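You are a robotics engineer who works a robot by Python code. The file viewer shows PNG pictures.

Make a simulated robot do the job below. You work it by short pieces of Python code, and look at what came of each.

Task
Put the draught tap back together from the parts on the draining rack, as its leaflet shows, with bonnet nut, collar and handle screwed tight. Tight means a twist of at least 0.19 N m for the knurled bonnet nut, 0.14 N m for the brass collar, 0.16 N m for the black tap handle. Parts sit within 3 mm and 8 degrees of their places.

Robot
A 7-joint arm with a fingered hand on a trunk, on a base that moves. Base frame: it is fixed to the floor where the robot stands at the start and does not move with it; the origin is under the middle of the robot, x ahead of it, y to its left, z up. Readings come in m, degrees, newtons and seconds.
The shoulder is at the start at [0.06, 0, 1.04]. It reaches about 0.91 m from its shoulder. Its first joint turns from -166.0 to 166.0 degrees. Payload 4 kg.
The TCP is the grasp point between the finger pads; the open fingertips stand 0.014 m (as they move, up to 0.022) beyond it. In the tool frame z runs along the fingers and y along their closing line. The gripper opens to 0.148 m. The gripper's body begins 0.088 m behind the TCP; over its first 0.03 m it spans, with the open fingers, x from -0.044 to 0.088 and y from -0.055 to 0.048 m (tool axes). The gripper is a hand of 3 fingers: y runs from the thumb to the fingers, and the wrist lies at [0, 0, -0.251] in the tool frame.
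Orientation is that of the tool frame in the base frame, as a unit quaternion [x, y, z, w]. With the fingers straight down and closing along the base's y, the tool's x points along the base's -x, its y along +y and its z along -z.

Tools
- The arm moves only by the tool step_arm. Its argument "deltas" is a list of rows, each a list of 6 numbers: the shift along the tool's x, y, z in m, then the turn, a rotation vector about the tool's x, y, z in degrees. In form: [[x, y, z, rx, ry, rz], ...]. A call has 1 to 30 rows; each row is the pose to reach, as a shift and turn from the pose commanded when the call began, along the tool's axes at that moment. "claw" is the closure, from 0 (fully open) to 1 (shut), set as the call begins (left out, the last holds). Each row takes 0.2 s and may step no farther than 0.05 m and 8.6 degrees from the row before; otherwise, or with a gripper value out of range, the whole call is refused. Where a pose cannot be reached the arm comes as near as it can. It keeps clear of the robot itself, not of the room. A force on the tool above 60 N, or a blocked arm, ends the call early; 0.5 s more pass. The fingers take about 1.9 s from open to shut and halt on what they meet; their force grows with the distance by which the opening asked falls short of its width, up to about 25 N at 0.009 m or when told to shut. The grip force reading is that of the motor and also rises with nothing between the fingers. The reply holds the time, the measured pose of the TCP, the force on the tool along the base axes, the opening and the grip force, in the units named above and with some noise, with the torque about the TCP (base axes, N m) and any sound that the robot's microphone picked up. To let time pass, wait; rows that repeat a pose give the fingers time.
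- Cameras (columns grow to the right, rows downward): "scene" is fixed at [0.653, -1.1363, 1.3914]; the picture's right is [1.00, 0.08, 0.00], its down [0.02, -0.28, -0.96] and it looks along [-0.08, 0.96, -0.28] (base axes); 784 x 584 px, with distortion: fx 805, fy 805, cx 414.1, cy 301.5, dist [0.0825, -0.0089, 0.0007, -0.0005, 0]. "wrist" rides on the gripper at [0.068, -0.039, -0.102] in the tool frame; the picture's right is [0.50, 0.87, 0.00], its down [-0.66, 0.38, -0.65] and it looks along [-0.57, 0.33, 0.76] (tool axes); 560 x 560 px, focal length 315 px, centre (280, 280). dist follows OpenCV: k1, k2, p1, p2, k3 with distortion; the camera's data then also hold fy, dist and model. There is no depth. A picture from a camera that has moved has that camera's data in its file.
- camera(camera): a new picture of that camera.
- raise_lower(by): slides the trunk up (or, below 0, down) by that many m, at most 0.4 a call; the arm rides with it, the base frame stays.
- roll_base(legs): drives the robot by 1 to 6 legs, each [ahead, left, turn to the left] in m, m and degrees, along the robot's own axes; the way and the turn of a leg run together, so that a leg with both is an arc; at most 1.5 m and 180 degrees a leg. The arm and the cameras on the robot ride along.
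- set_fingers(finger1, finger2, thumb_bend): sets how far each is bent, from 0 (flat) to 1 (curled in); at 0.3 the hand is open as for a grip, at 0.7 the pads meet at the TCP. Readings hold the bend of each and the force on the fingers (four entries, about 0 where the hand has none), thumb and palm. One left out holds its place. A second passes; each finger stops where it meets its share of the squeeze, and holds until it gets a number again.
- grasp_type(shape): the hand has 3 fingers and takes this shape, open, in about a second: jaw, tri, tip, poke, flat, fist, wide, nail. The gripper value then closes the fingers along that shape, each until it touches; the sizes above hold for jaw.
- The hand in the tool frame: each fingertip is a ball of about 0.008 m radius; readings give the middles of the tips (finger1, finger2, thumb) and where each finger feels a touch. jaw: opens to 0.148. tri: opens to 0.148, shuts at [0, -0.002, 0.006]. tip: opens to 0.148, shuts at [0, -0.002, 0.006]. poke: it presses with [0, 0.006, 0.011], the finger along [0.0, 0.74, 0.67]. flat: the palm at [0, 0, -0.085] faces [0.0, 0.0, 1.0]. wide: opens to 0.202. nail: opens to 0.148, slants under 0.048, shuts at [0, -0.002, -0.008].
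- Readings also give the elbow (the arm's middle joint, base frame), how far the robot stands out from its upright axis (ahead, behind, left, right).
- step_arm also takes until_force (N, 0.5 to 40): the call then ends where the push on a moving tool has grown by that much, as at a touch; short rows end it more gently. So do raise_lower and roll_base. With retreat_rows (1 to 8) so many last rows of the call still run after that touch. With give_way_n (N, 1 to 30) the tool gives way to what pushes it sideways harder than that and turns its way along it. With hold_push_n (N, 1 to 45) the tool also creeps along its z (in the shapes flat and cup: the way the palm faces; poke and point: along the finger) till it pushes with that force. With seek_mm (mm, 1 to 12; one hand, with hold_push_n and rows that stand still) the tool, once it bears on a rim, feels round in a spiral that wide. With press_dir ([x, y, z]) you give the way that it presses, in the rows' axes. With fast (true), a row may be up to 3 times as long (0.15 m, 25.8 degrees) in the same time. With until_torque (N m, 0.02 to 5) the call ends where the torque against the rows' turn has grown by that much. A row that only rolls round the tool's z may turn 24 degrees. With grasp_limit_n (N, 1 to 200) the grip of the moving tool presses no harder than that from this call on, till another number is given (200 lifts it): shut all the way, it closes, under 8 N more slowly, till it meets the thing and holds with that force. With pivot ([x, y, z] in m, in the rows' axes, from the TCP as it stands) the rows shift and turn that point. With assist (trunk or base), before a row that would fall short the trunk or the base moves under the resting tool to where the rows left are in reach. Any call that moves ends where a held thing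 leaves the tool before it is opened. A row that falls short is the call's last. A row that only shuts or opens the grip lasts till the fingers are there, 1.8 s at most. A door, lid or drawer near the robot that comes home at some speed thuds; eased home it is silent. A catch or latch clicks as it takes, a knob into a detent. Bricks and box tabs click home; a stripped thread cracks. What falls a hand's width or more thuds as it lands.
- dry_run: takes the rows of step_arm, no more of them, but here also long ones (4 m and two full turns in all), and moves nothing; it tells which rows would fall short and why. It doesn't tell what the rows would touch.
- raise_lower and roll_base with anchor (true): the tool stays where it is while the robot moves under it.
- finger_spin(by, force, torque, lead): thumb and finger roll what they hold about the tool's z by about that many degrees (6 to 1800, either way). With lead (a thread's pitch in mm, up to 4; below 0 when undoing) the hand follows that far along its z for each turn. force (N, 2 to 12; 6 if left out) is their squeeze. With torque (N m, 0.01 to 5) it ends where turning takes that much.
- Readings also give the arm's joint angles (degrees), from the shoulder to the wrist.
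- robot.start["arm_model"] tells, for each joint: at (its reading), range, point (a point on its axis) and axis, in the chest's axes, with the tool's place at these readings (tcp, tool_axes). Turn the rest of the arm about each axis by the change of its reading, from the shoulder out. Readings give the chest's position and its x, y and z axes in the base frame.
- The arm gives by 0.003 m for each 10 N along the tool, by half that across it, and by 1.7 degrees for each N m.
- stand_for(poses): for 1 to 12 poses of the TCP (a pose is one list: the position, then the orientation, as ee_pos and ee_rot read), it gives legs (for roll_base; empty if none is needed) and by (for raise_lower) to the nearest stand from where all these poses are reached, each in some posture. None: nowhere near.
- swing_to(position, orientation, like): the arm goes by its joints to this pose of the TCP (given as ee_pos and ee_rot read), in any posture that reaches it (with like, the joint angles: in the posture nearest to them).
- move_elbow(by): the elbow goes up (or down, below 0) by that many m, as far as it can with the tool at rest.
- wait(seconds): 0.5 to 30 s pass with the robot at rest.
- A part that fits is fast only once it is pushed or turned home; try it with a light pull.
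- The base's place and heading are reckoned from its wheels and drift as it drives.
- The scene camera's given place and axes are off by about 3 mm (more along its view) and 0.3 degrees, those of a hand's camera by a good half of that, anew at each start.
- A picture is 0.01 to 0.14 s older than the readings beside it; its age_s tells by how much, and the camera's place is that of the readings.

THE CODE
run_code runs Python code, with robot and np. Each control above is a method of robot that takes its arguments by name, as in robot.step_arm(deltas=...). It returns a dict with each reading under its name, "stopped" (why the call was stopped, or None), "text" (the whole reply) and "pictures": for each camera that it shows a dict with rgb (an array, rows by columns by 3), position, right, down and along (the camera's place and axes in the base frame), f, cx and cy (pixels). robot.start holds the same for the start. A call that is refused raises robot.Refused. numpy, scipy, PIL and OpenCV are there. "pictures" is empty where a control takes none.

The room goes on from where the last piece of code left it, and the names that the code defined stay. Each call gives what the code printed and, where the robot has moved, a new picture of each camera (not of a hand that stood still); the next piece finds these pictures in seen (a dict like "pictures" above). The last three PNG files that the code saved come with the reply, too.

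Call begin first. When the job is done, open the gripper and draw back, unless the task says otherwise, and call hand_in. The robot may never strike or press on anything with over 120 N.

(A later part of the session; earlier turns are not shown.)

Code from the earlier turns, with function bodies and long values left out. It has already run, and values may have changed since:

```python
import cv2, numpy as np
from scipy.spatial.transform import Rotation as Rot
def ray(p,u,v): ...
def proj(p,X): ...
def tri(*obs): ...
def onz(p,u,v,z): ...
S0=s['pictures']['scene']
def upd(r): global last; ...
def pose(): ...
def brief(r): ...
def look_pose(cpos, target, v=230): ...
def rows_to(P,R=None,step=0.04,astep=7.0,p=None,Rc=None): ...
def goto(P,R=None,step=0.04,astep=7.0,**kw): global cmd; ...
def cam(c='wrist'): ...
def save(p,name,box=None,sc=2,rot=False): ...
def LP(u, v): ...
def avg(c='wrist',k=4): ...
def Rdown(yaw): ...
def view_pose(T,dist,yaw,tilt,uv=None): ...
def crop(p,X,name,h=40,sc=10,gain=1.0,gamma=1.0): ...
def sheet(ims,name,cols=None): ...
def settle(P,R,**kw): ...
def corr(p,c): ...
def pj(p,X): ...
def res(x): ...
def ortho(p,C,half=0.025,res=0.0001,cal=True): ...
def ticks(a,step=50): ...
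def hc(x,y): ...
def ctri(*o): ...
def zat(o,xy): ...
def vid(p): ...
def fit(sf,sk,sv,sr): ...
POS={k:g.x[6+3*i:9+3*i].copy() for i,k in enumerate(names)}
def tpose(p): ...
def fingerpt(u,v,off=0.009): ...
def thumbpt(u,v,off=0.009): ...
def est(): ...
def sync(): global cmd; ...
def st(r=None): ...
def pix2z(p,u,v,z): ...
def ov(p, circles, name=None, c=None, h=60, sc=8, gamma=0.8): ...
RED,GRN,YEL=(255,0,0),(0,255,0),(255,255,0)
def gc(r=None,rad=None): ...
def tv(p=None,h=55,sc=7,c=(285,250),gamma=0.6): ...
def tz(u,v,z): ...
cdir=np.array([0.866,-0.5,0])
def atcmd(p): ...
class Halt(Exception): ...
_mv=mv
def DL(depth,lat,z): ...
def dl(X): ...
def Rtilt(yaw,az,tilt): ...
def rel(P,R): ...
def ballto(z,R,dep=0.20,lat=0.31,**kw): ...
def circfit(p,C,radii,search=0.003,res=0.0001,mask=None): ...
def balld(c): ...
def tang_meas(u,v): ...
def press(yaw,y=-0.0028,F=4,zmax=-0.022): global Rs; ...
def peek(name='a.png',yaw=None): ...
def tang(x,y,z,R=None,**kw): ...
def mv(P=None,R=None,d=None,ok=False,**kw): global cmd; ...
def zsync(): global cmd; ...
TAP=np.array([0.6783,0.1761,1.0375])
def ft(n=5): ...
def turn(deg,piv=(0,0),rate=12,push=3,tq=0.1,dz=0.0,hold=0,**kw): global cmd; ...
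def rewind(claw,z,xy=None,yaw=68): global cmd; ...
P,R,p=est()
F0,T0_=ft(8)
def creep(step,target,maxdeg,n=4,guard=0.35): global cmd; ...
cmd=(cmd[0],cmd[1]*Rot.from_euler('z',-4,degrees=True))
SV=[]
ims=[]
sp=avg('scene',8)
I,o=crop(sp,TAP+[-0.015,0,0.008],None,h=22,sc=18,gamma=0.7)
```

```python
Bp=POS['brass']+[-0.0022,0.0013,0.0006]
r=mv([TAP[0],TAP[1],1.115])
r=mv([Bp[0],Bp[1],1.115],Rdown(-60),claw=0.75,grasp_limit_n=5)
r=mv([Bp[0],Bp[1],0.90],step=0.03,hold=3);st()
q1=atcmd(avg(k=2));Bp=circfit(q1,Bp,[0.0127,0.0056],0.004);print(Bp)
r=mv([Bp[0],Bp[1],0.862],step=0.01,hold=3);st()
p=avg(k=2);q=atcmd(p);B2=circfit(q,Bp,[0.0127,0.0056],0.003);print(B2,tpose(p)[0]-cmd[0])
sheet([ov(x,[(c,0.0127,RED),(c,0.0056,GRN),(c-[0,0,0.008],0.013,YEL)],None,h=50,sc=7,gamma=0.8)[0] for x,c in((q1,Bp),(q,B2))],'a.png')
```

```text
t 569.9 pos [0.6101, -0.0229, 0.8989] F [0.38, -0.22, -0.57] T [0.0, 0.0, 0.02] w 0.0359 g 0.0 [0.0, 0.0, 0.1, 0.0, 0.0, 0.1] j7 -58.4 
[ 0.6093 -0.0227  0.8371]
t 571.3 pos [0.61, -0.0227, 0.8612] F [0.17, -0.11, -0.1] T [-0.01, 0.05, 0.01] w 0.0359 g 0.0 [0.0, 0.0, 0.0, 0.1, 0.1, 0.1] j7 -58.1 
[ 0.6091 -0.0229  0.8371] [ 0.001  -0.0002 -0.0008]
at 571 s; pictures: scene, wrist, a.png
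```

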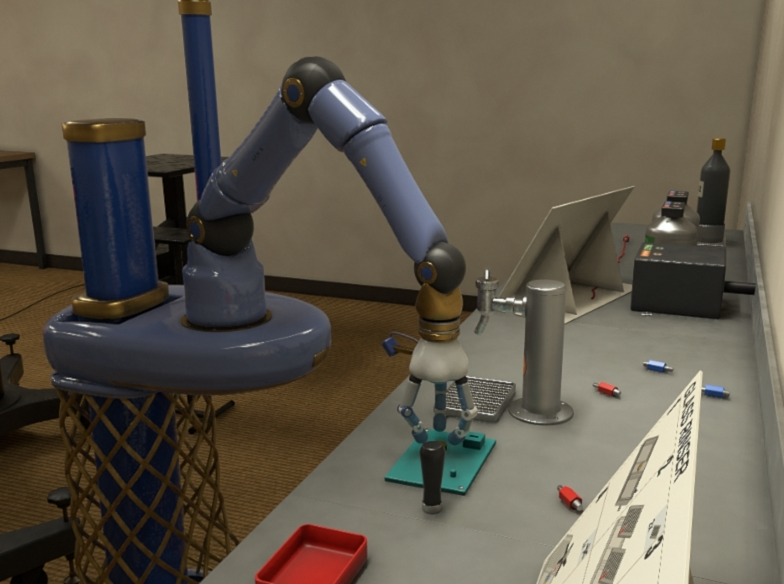

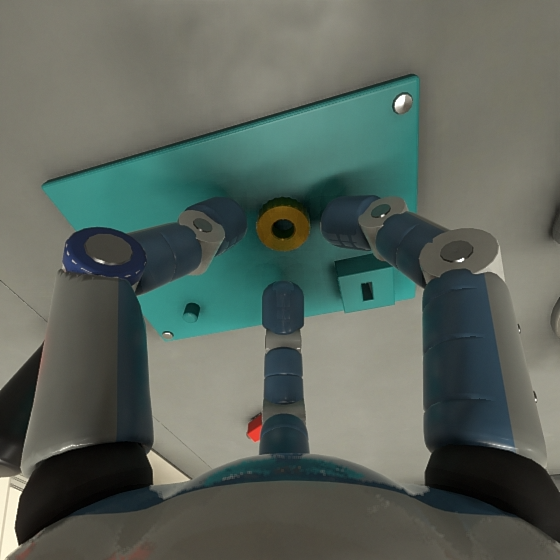

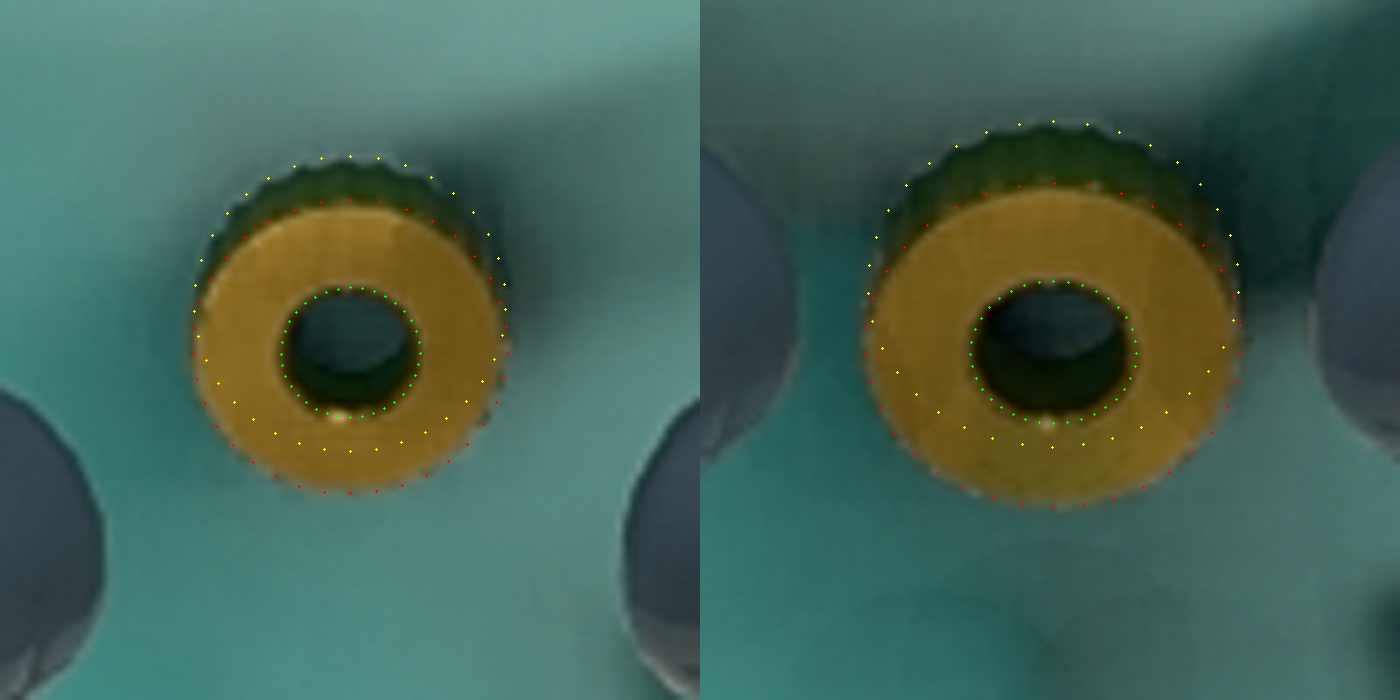

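```python
r=mv([B2[0],B2[1],0.95],step=0.03)
r=upd(robot.grasp_type(shape='nail'))
r=mv([B2[0],B2[1],0.90],Rdown(-68),claw=0.765,hold=6,step=0.02);st()
r=mv([B2[0],B2[1],0.85],step=0.015,hold=2);st()
q=atcmd(avg(k=2));B3=circfit(q,B2,[0.0127,0.0056],0.004);print(B3)
save(q,'b.png',box=(150,150,450,380),sc=3)
```

```text
t 575.6 pos [0.6093, -0.0229, 0.8995] F [0.07, -0.02, -0.13] T [0.01, -0.02, 0.01] w 0.042 g 0.0 [0.1, 0.1, 0.0, 0.0, 0.0, 0.0] j7 -51.7 
t 577.1 pos [0.6097, -0.0227, 0.8504] F [-0.33, 0.2, -0.09] T [0.01, 0.01, 0.01] w 0.0351 g 0.2 [0.0, 0.0, 0.0, 0.1, 0.0, 0.0] j7 -51.2 
[ 0.6089 -0.0231  0.8371]
at 577 s; pictures: scene, wrist, b.png
```

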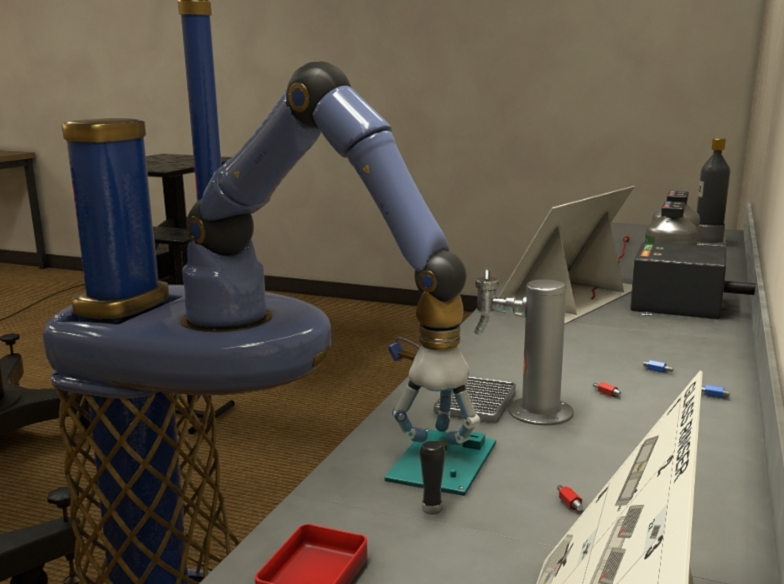

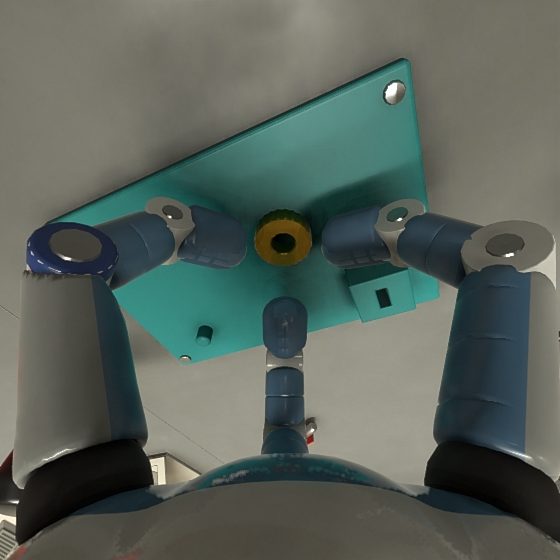

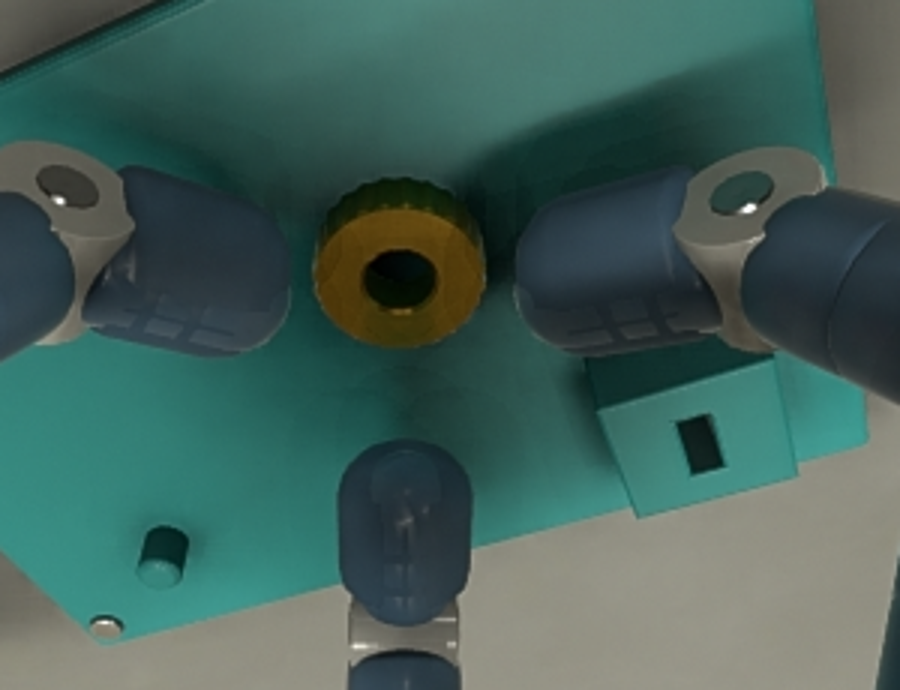

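```python
r=mv([B3[0],B3[1],0.835],step=0.005,hold=1)
r=mv(d=[0,0,-0.011],step=0.001,until_force=3,ok=True);st();print(cmd[0],r['fingertips'])
ims=[tv(h=45,sc=6,c=(285,265),gamma=0.7)]
r=mv(hold=5,claw=1.0,grasp_limit_n=5,hold_push_n=3);st();print(r['fingertips'],gc());zsync();print(cmd[0])
ZG=cmd[0][2];cmd=(cmd[0]-[0,0,0.0008],cmd[1])
ims.append(tv(h=45,sc=6,c=(285,265),gamma=0.7))
r=mv(d=[0,0,0.02],step=0.004,hold=3);st();print(r['fingertips'],gc())
ims.append(tv(h=45,sc=6,c=(285,265),gamma=0.7))
P0=cmd[0].copy();R0_=cmd[1]
for k in range(2):
    mv(P0+[-0.01,0.01,0.005],Rdown(-85),step=0.02)
    mv(P0+[0,0,0.0],Rdown(-50),step=0.02)
r=mv(P0,R0_,hold=3);st();print(gc())
ims.append(tv(h=45,sc=6,c=(285,265),gamma=0.7))
sheet(ims,'a.png',2)
```

```text
STOP stopped in row 10: the force on the tool changed by as much as was asked; the commanded pose now lies on the row's line, as far along as the tool got
t 580.9 pos [0.6102, -0.0229, 0.8282] F [-0.5, 0.3, 0.8] T [0.0, 0.04, -0.02] w 0.0345 g 0.1 [0.6, 0.1, 0.0, 0.0, 0.9, 0.1] j7 -51.1 
[ 0.6089 -0.0231  0.828 ] [[0.0221, 0.0125, -0.0082], [-0.0213, 0.0128, -0.0076], [0.0007, -0.025, -0.0078]]
t 582.9 pos [0.6076, -0.0235, 0.8262] F [0.01, 0.22, 2.24] T [-0.02, 0.03, -0.02] w 0.0237 g 4.7 [3.5, 4.7, 0.1, 0.1, 5.2, 0.0] j7 -51.2 
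[[0.0164, 0.0089, -0.0094], [-0.0162, 0.0091, -0.0089], [-0.0001, -0.0187, -0.0085]] (array([ 0.    , -0.0001, -0.0089]), np.float64(0.01864626746866236))
[ 0.6089 -0.0231  0.827 ]
t 584.7 pos [0.6092, -0.0238, 0.8457] F [0.62, 0.01, -0.32] T [-0.03, -0.02, -0.01] w 0.0228 g 5.0 [3.2, 3.4, 0.0, 0.0, 3.5, 0.1] j7 -51.3 
[[0.0161, 0.0081, -0.008], [-0.0162, 0.0091, -0.0089], [-0.0001, -0.0187, -0.0085]] (array([-0.0003, -0.0003, -0.0085]), np.float64(0.018433372435738136))
t 591.2 pos [0.6092, -0.0228, 0.847] F [0.01, 0.09, -0.33] T [-0.02, -0.01, -0.01] w 0.0222 g 5.2 [3.3, 4.0, 0.1, 0.1, 4.0, 0.1] j7 -50.5 
(array([ 0.    , -0.0005, -0.0082]), np.float64(0.01825596893938957))
at 591 s; pictures: scene, wrist, a.png
```

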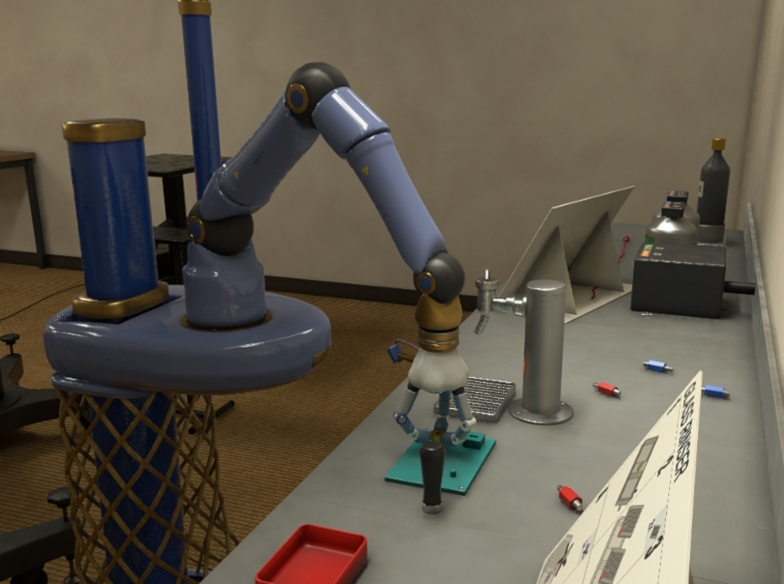

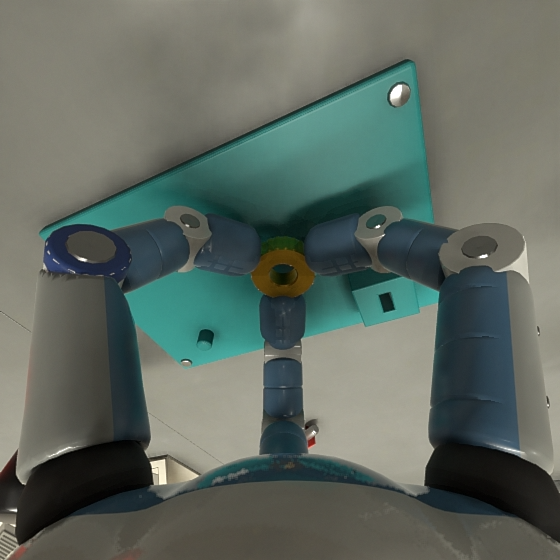

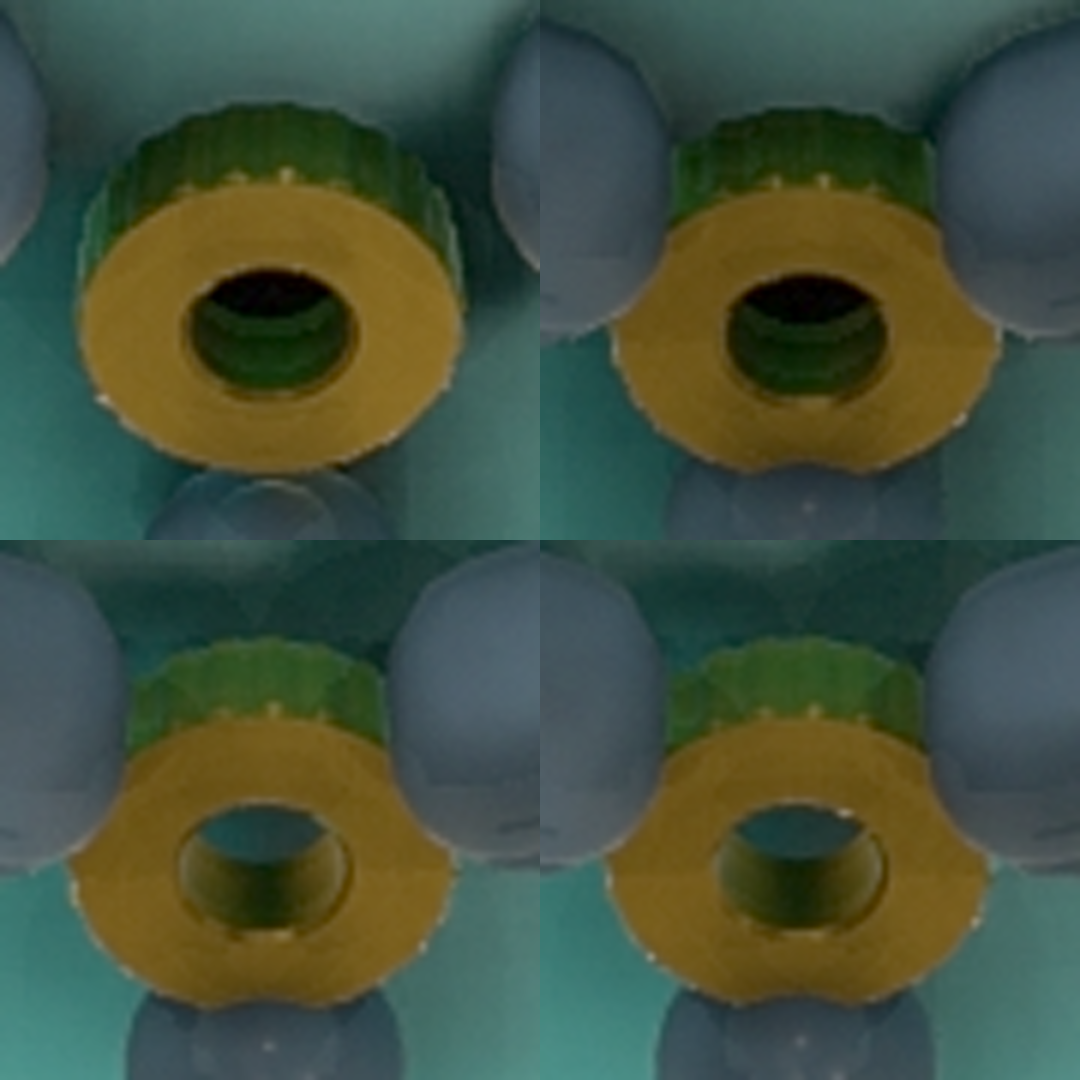

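```python
b=(tz(283.3,263.8,-0.009)+tz(283.3,285.0,-0.009))/2;c=tz(283.3,220+98/6,-0.001)-0.013*cdir;print(b,c)
off=np.r_[(b[:2]+c[:2])/2,-0.001]
Rt=Rdown(60)
LT=TAP+[0,0,0.0255]
r=mv([0.62,0.0,1.10],Rdown(-10),step=0.02)
r=mv(LT-Rt.apply(off)+[0,0,0.028],Rt,step=0.02,hold=3);st();print(r['joint angles'])
p=avg(k=3);q=atcmd(p);print(tpose(p)[0]-cmd[0],np.array(r['ee_pos'])-cmd[0],np.degrees((cmd[1].inv()*tpose(p)[1]).as_rotvec()))
RC=cmd[0]+Rt.apply(off);NT=TAP+[0,0,0.0065]
print(ov(q,[(NT,0.0168,GRN),(LT,0.0037,RED),(RC,0.013,YEL),(RC+[0,0,0.008],0.0053,YEL)],'a.png',c=(285,230),h=62,sc=8,gamma=0.7)[1])
crop(avg('scene',4),TAP+[-0.015,0,0.035],'b.png',h=35,sc=10,gamma=0.7)
```

```text
[ 0.0003 -0.0009 -0.009 ] [-0.0001 -0.0006 -0.001 ]
t 596.9 pos [0.6789, 0.1763, 1.0894] F [-0.26, 0.25, -0.38] T [0.01, 0.02, 0.02] w 0.0225 g 5.3 [3.2, 4.1, 0.0, 0.0, 4.3, 0.0] j7 -143.4 
[17.9, 23.9, 37.1, 90.5, -15.1, 70.4, -143.4]
[ 0.0017 -0.0001  0.0002] [ 0.0012 -0.0003 -0.0006] [ 0.2307 -0.2251  0.2016]
(223, 168)
at 597 s; pictures: scene, wrist, a.png, b.png
```

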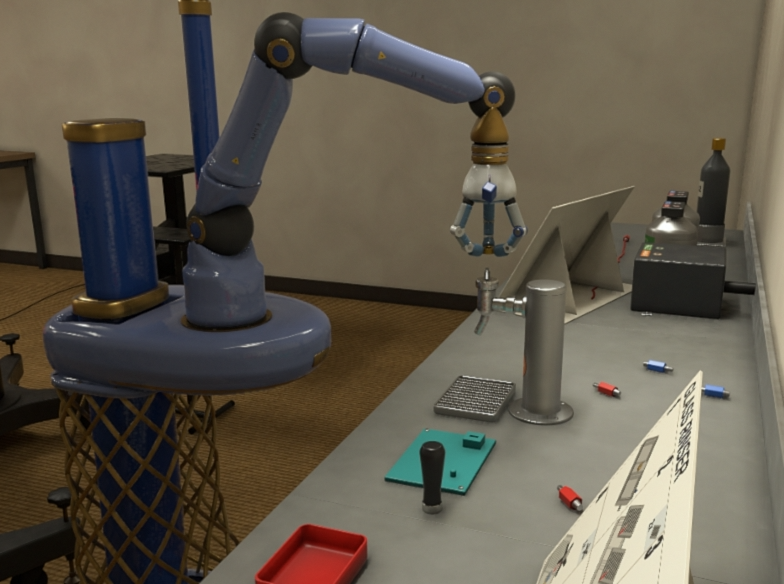

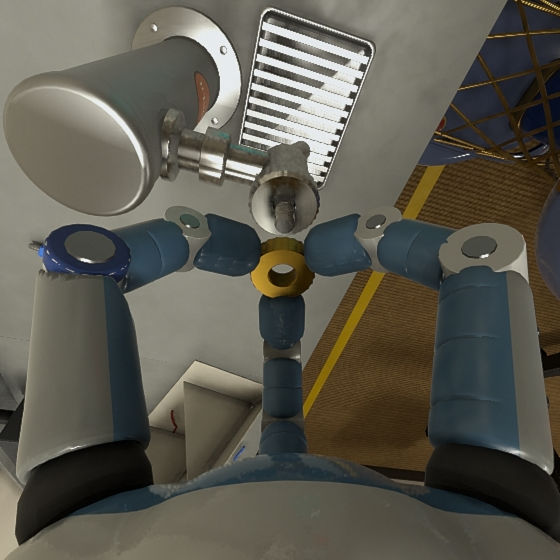

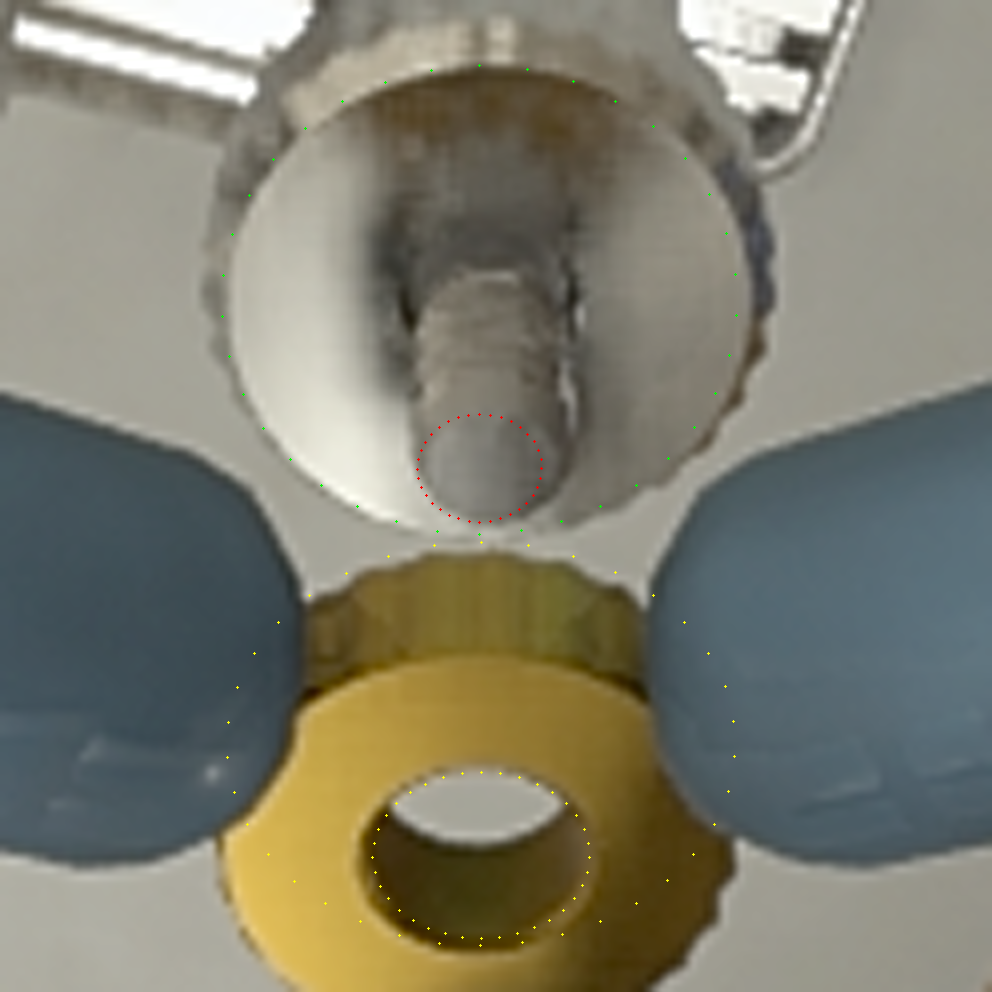

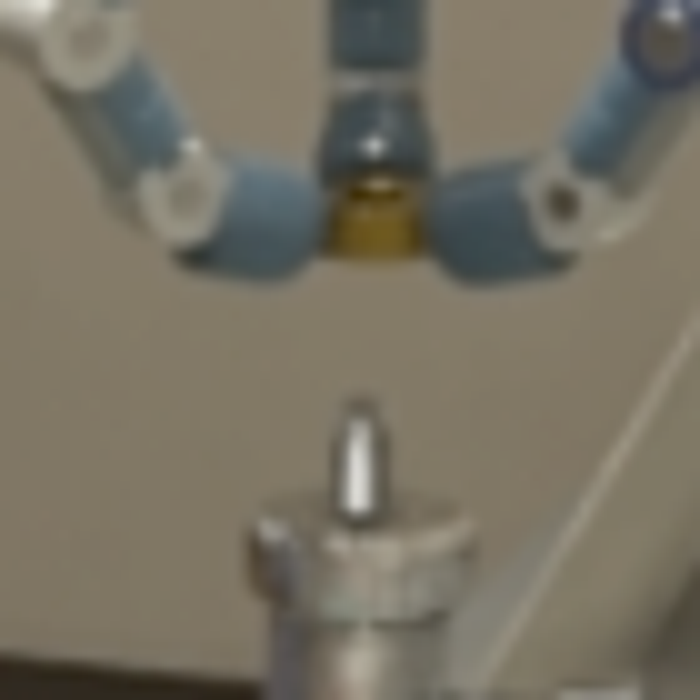

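```python
cmd=(cmd[0]+[0.0007,0,0],cmd[1])
r=mv(LT-Rt.apply(off)+[0,0,0.004],step=0.007,hold=1)
r=mv(d=[0,0,-0.018],step=0.0007,until_force=2,ok=True);st()
print('collar bottom to lever top',cmd[0]+Rt.apply(off)-LT);print(ft(2))
sheet([tv(h=50,sc=7,c=(285,255),gamma=0.7),crop(avg('scene',6),TAP+[-0.015,0,0.02],None,h=25,sc=14,gamma=0.7)[0]],'a.png')
```

```text
STOP stopped in row 21: the force on the tool changed by as much as was asked; the commanded pose now lies on the row's line, as far along as the tool got
t 602.9 pos [0.6773, 0.177, 1.054] F [-0.7, 0.2, 1.1] T [-0.04, -0.02, 0.02] w 0.0227 g 5.7 [3.2, 4.0, 0.0, 0.0, 4.9, 0.0] j7 -142.1 
collar bottom to lever top [ 0.      0.     -0.0084]
(array([-0.04,  0.13,  0.8 ]), array([-0.01 , -0.02 , -0.005]))
at 604 s; pictures: scene, wrist, a.png
```

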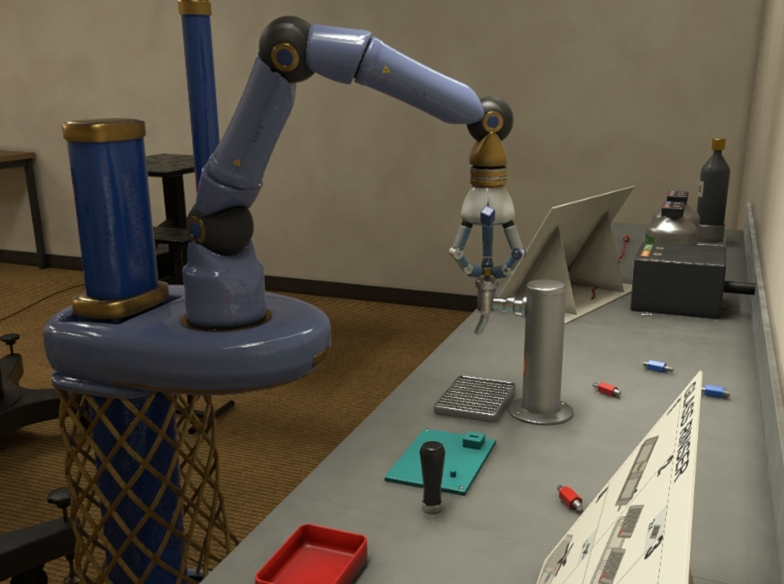

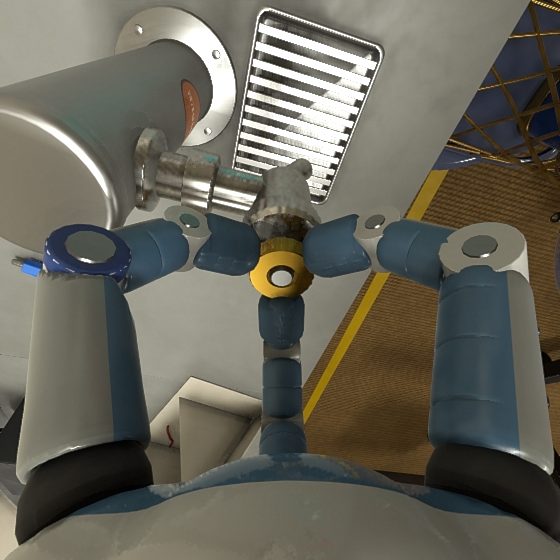

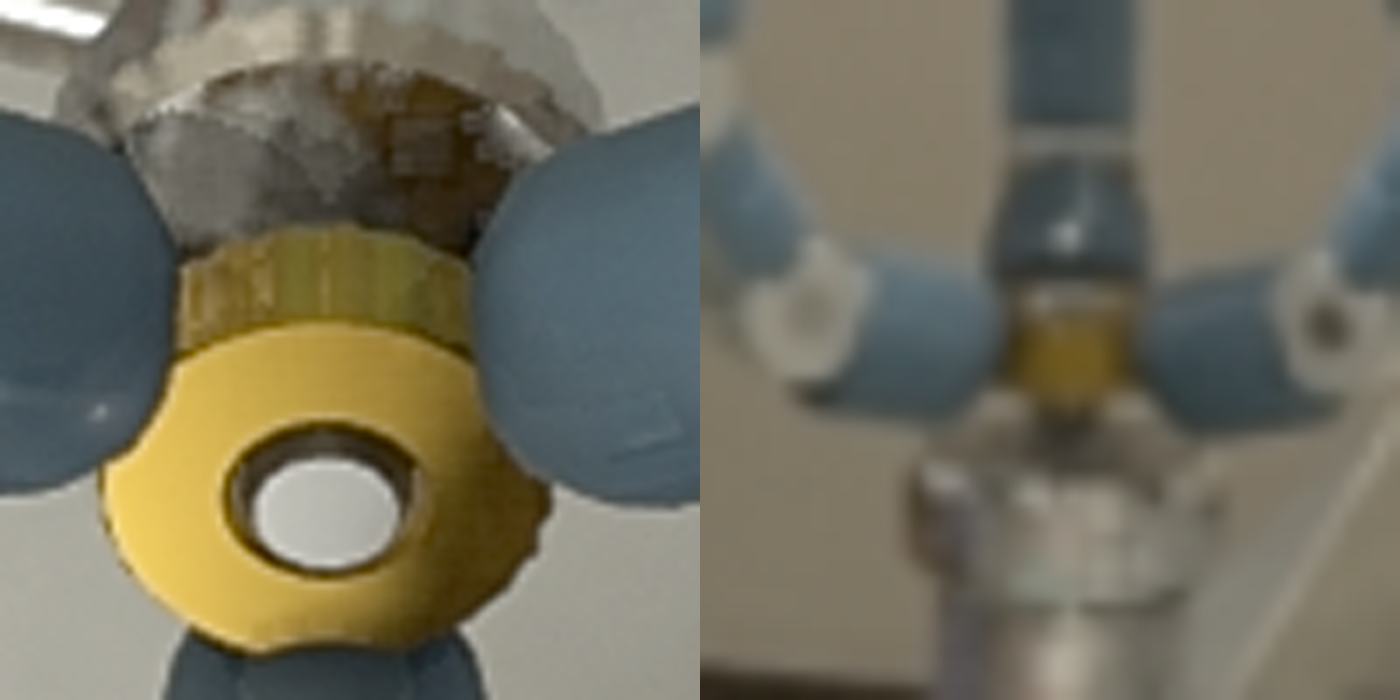

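```python
pv=np.array([0.0,-0.0006])
r=turn(150,pv,rate=10,push=2,tq=0.08)
i0=tv(h=50,sc=6,c=(285,255),gamma=0.7)
if not r['stopped']: r=turn(150,pv,rate=10,push=2,tq=0.08)
i1=tv(h=50,sc=6,c=(285,255),gamma=0.7)
r=mv(d=[0,0,0.0022],step=0.0005,until_force=4,ok=True,hold=2);st();print(ft(2))
sheet([i0,i1,crop(avg('scene',6),TAP+[-0.015,0,0.02],None,h=25,sc=12,gamma=0.7)[0]],'a.png')
```

```text
turned 150.0 z 1.0518 dxy [-0.4 -0.1] t 607.3 pos [0.6787, 0.1756, 1.052] F [-0.2, -0.4, 0.1] T [-0.01, 0.03, 0.05] w 0.0238 g 5.2 [2.5, 4.5, 0.1, 0.0, 4.2, 0.0] j7 -3.0 
turned 150.0 z 1.0512 dxy [ 0.2 -0.3] t 610.7 pos [0.6772, 0.1753, 1.0509] F [0.3, 0.1, 1.5] T [0.04, 0.01, 0.03] w 0.0228 g 5.0 [2.9, 4.4, 0.1, 0.1, 4.1, 0.1] j7 137.2 
t 612.3 pos [0.6775, 0.1757, 1.0524] F [0.45, 0.01, -1.57] T [0.02, 0.0, 0.03] w 0.0225 g 5.4 [2.2, 4.1, 0.1, 0.0, 3.6, 0.0] j7 137.1 
(array([ 0.02 , -0.34 , -1.725]), array([-0.005, -0.005,  0.04 ]))
at 613 s; pictures: scene, wrist, a.png
```

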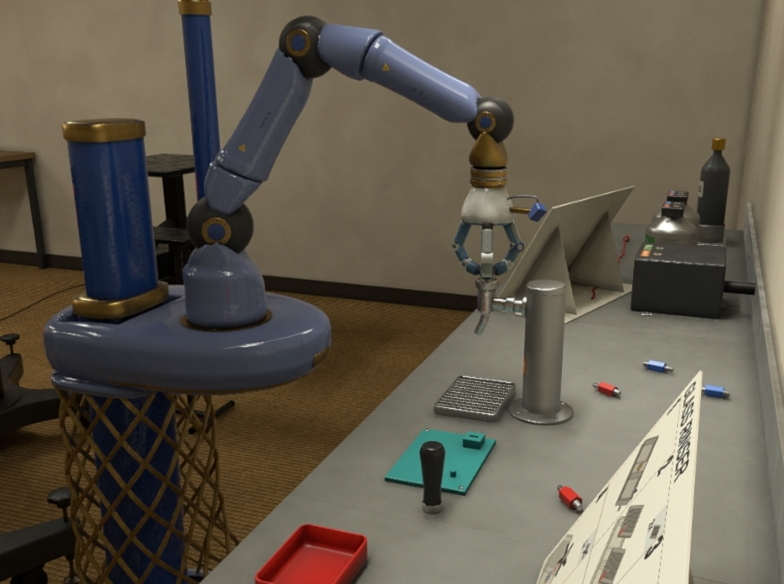

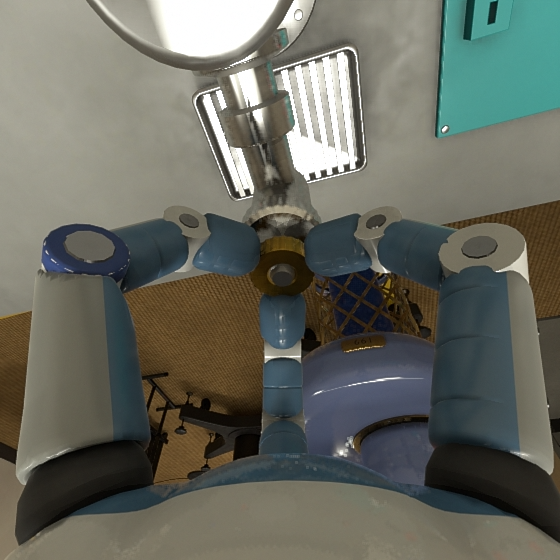

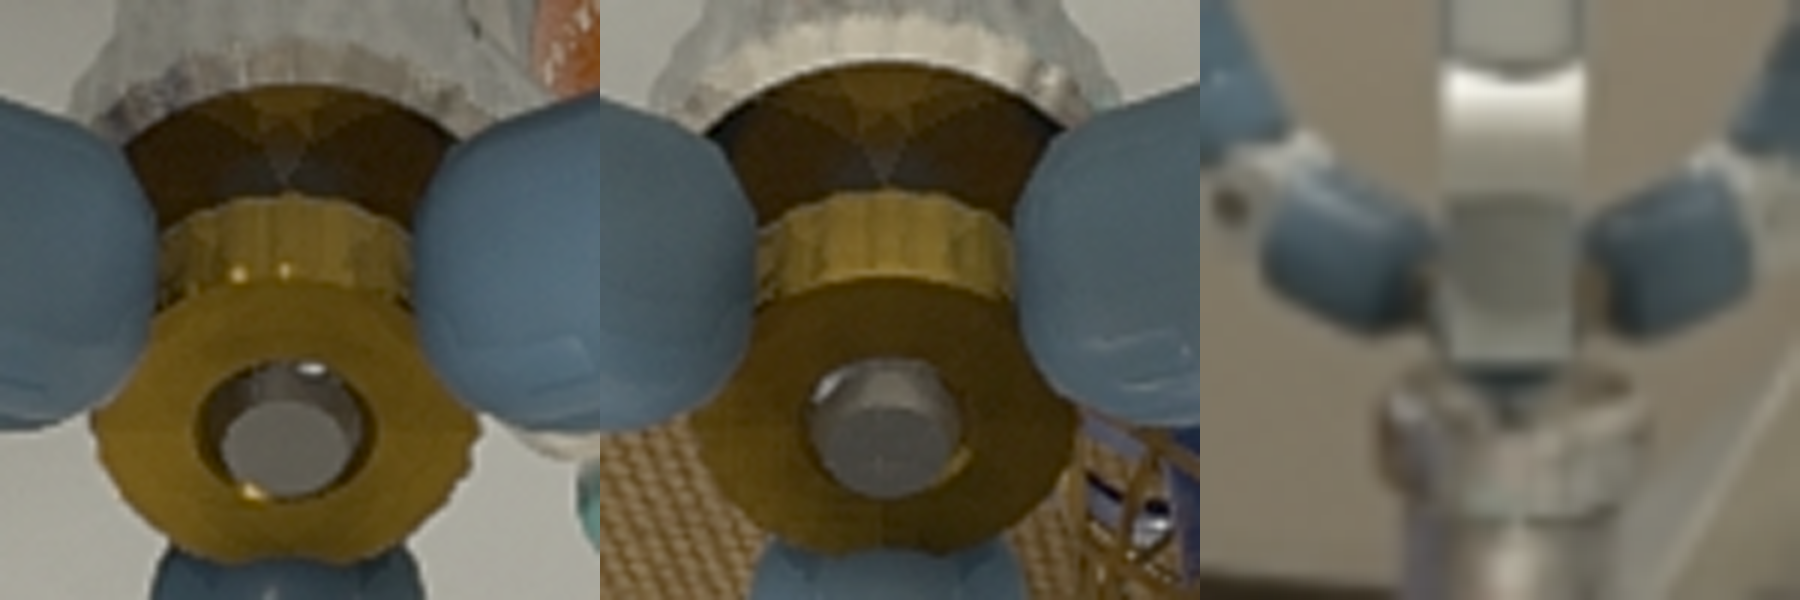

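```python
r=mv(d=[0,0,-0.0014],hold=1);st()
r=_mv(hold=2,claw=0.77);sync();print(cmd[0])
zc=1.0508;ims=[]
def strokes(nmax,claw,dz,tq=0.08,grip=5,view=dict(h=50,sc=4,c=(285,255),gamma=0.7)):
    global zc
    for k in range(nmax):
        r=rewind(claw,zc)
        r=mv(hold=4,claw=1.0,grasp_limit_n=grip);st()
        ims.append(tv(**view))
        r=turn(300,(0,0),rate=13,push=0,tq=tq,dz=dz,hold=2)
        zc-=dz
        ims.append(tv(**view))
        if r['stopped'] or r['ft_torque'][2]>0.11 or abs(r.get('mean force',[0,0,0])[2])>4: break
strokes(3,0.77,0.0012)
sheet(ims,'a.png',4)
crop(avg('scene',6),TAP+[-0.015,0,0.02],'b.png',h=25,sc=12,gamma=0.7)
```

```text
t 613.9 pos [0.6762, 0.1772, 1.0509] F [-0.5, 0.0, 0.5] T [0.02, 0.0, 0.04] w 0.0231 g 5.6 [2.9, 4.5, 0.0, 0.0, 3.9, 0.1] j7 137.0 
[0.6766 0.1763 1.0508]
t 621.9 pos [0.6782, 0.175, 1.0514] F [-0.04, 0.28, 0.09] T [0.02, 0.01, 0.01] w 0.0219 g 4.7 [4.0, 3.9, 0.1, 0.0, 3.0, 0.0] j7 -150.3 
turned 300.0 z 1.0504 dxy [ 0.8 -0.3] t 627.4 pos [0.6789, 0.1758, 1.0501] F [-0.67, -0.32, 0.18] T [0.02, -0.02, 0.04] w 0.0219 g 5.1 [4.0, 3.2, 0.0, 0.0, 4.2, 0.0] j7 129.4 
t 634.5 pos [0.6784, 0.1744, 1.0498] F [-0.17, 0.22, 0.08] T [0.01, 0.01, -0.01] w 0.0229 g 3.1 [1.9, 2.2, 0.1, 0.0, 1.4, 0.0] j7 -150.3 
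turned 300.0 z 1.0490 dxy [ 0.  -0.4] t 640.2 pos [0.6786, 0.175, 1.0479] F [-0.1, -0.31, 0.17] T [-0.02, -0.02, 0.02] w 0.023 g 3.6 [2.3, 2.7, 0.0, 0.0, 1.9, 0.1] j7 129.0 
t 647.2 pos [0.6786, 0.1761, 1.0488] F [0.13, -0.03, 0.31] T [0.0, -0.03, 0.01] w 0.0225 g 3.8 [1.7, 2.9, 0.0, 0.1, 2.4, 0.0] j7 -150.2 
turned 300.0 z 1.0477 dxy [ 0.5 -0. ] t 652.8 pos [0.6792, 0.176, 1.0476] F [-0.22, -0.24, -0.07] T [-0.01, -0.01, 0.05] w 0.0225 g 5.0 [3.0, 4.2, 0.1, 0.0, 3.3, 0.0] j7 128.8
at 653 s; pictures: scene, wrist, a.png, b.png
```

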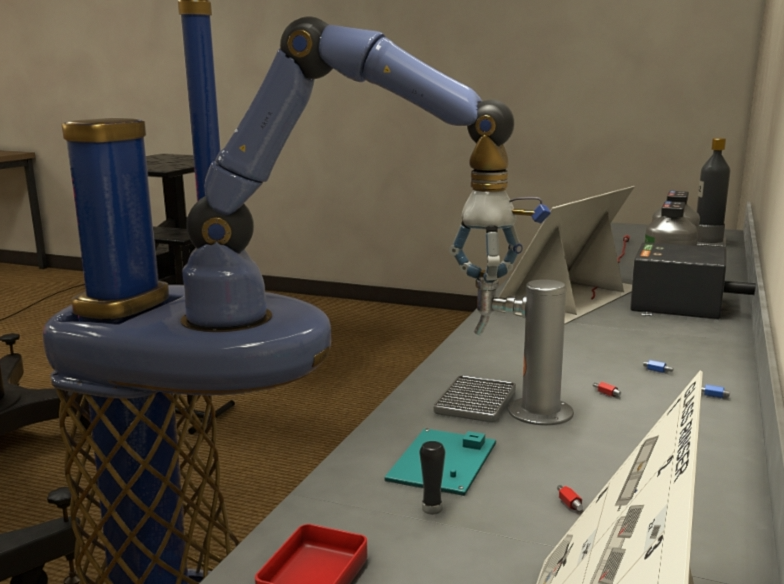

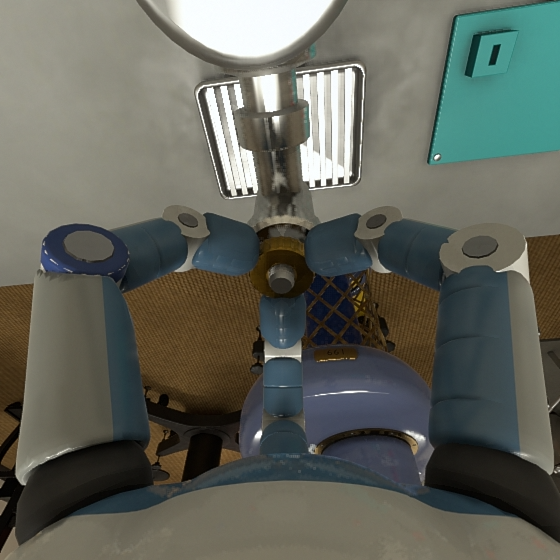

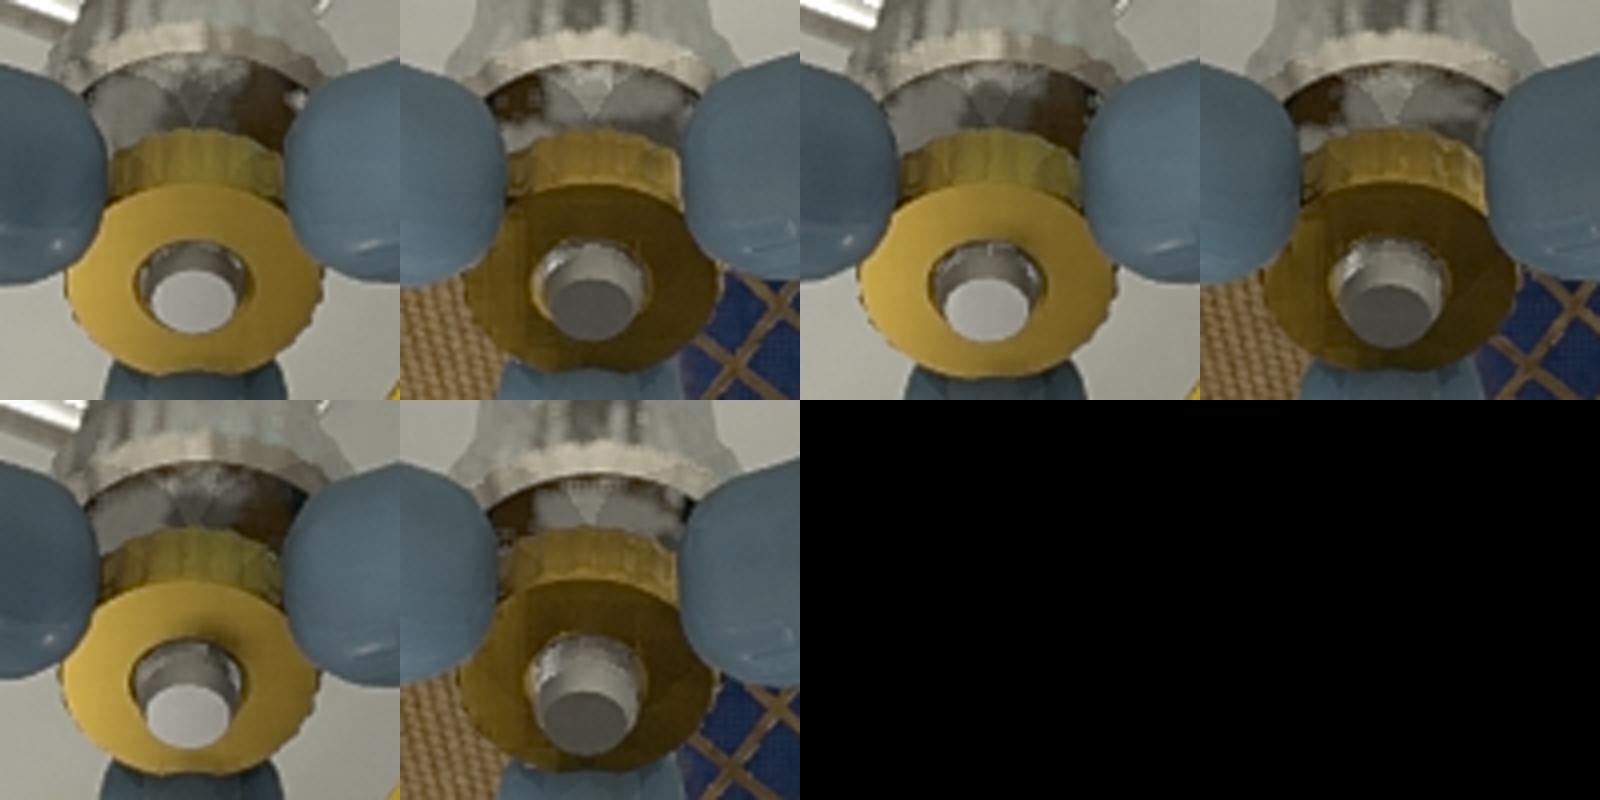

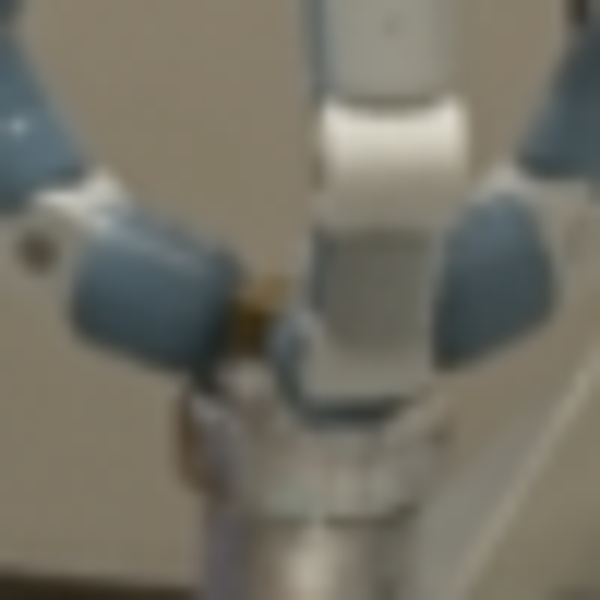

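```python
import inspect
ims=[]
strokes(2,0.77,0.0012)
sheet(ims,'s.png',4)
print(zc)
```

```text
t 659.8 pos [0.6793, 0.1762, 1.0475] F [-0.13, 0.01, 0.1] T [0.05, 0.02, -0.01] w 0.0226 g 5.0 [3.7, 3.5, 0.0, 0.1, 3.5, 0.0] j7 -150.5 
turned 300.0 z 1.0464 dxy [ 0.5 -0.3] t 665.1 pos [0.6792, 0.1759, 1.0465] F [-0.44, -0.54, -0.07] T [-0.02, 0.01, 0.04] w 0.0215 g 5.1 [3.4, 4.4, 0.0, 0.0, 3.8, 0.0] j7 128.8 
t 672.2 pos [0.6788, 0.175, 1.0477] F [0.04, 0.09, 0.17] T [0.03, -0.03, -0.02] w 0.0225 g 4.7 [3.7, 3.8, 0.0, 0.0, 3.0, 0.0] j7 -150.4 
turned 300.0 z 1.0455 dxy [-0.3 -0.8] t 677.5 pos [0.6779, 0.1744, 1.045] F [-0.38, -0.44, 0.32] T [-0.01, 0.0, 0.01] w 0.022 g 5.2 [4.2, 3.4, 0.0, 0.0, 4.1, 0.1] j7 128.4 
1.0447999999999995
at 678 s; pictures: scene, wrist, s.png
```

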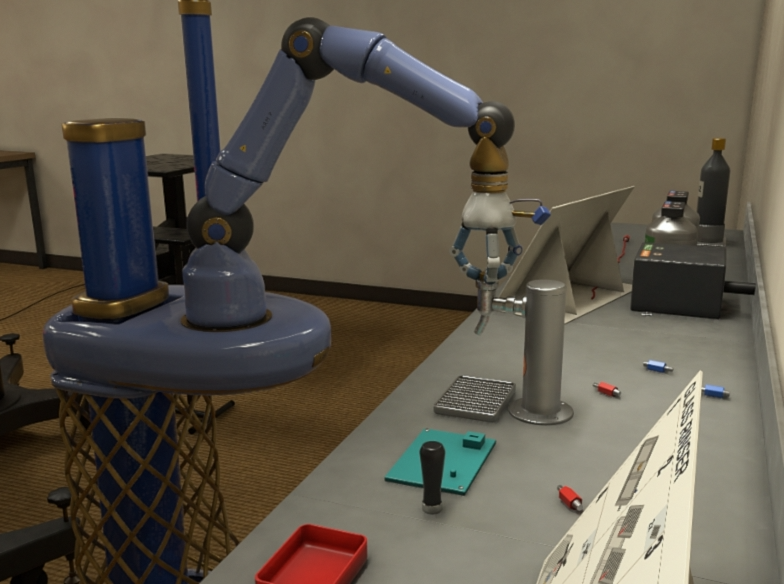

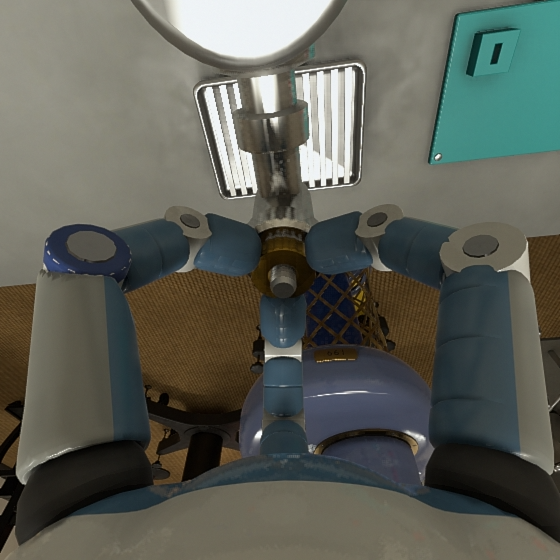

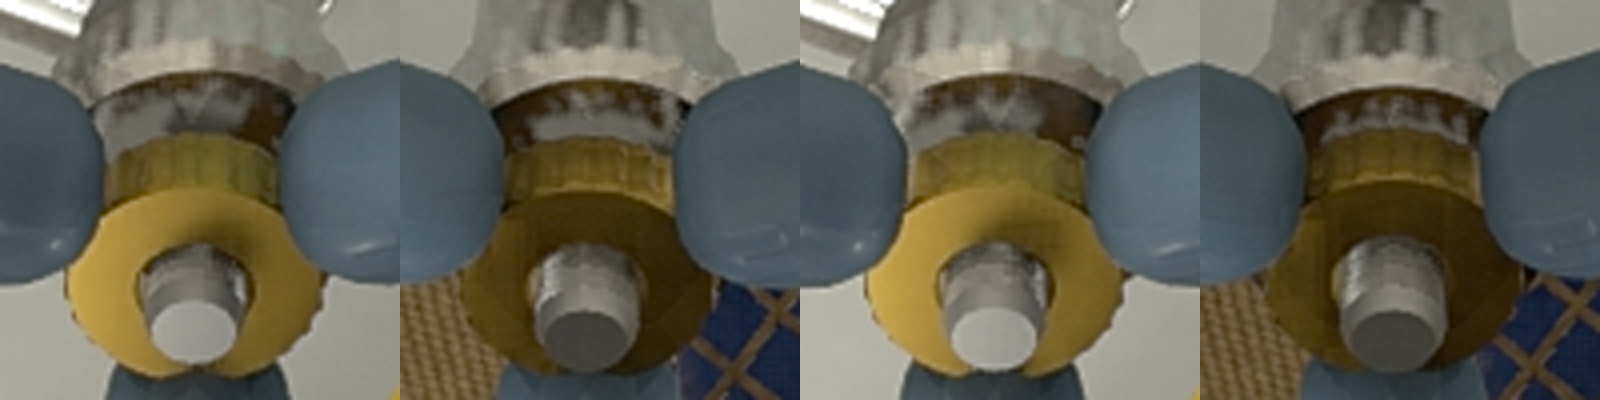

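```python
ims=[]
zc=1.0452
strokes(1,0.77,0.0010)
sheet(ims,'s.png',4)
print(zc)
```

```text
t 684.6 pos [0.6779, 0.1744, 1.0446] F [0.12, -0.17, 0.14] T [0.0, 0.0, -0.02] w 0.0229 g 3.6 [2.6, 2.2, 0.1, 0.0, 1.4, 0.1] j7 -150.3 
turned 300.0 z 1.0449 dxy [ 1.  -0.4] t 690.3 pos [0.6789, 0.1756, 1.046] F [0.05, -0.6, 0.85] T [0.01, 0.03, 0.08] w 0.0226 g 4.9 [3.7, 3.5, 0.0, 0.0, 2.0, 0.0] j7 128.5 
1.0442
at 690 s; pictures: scene, wrist, s.png
```

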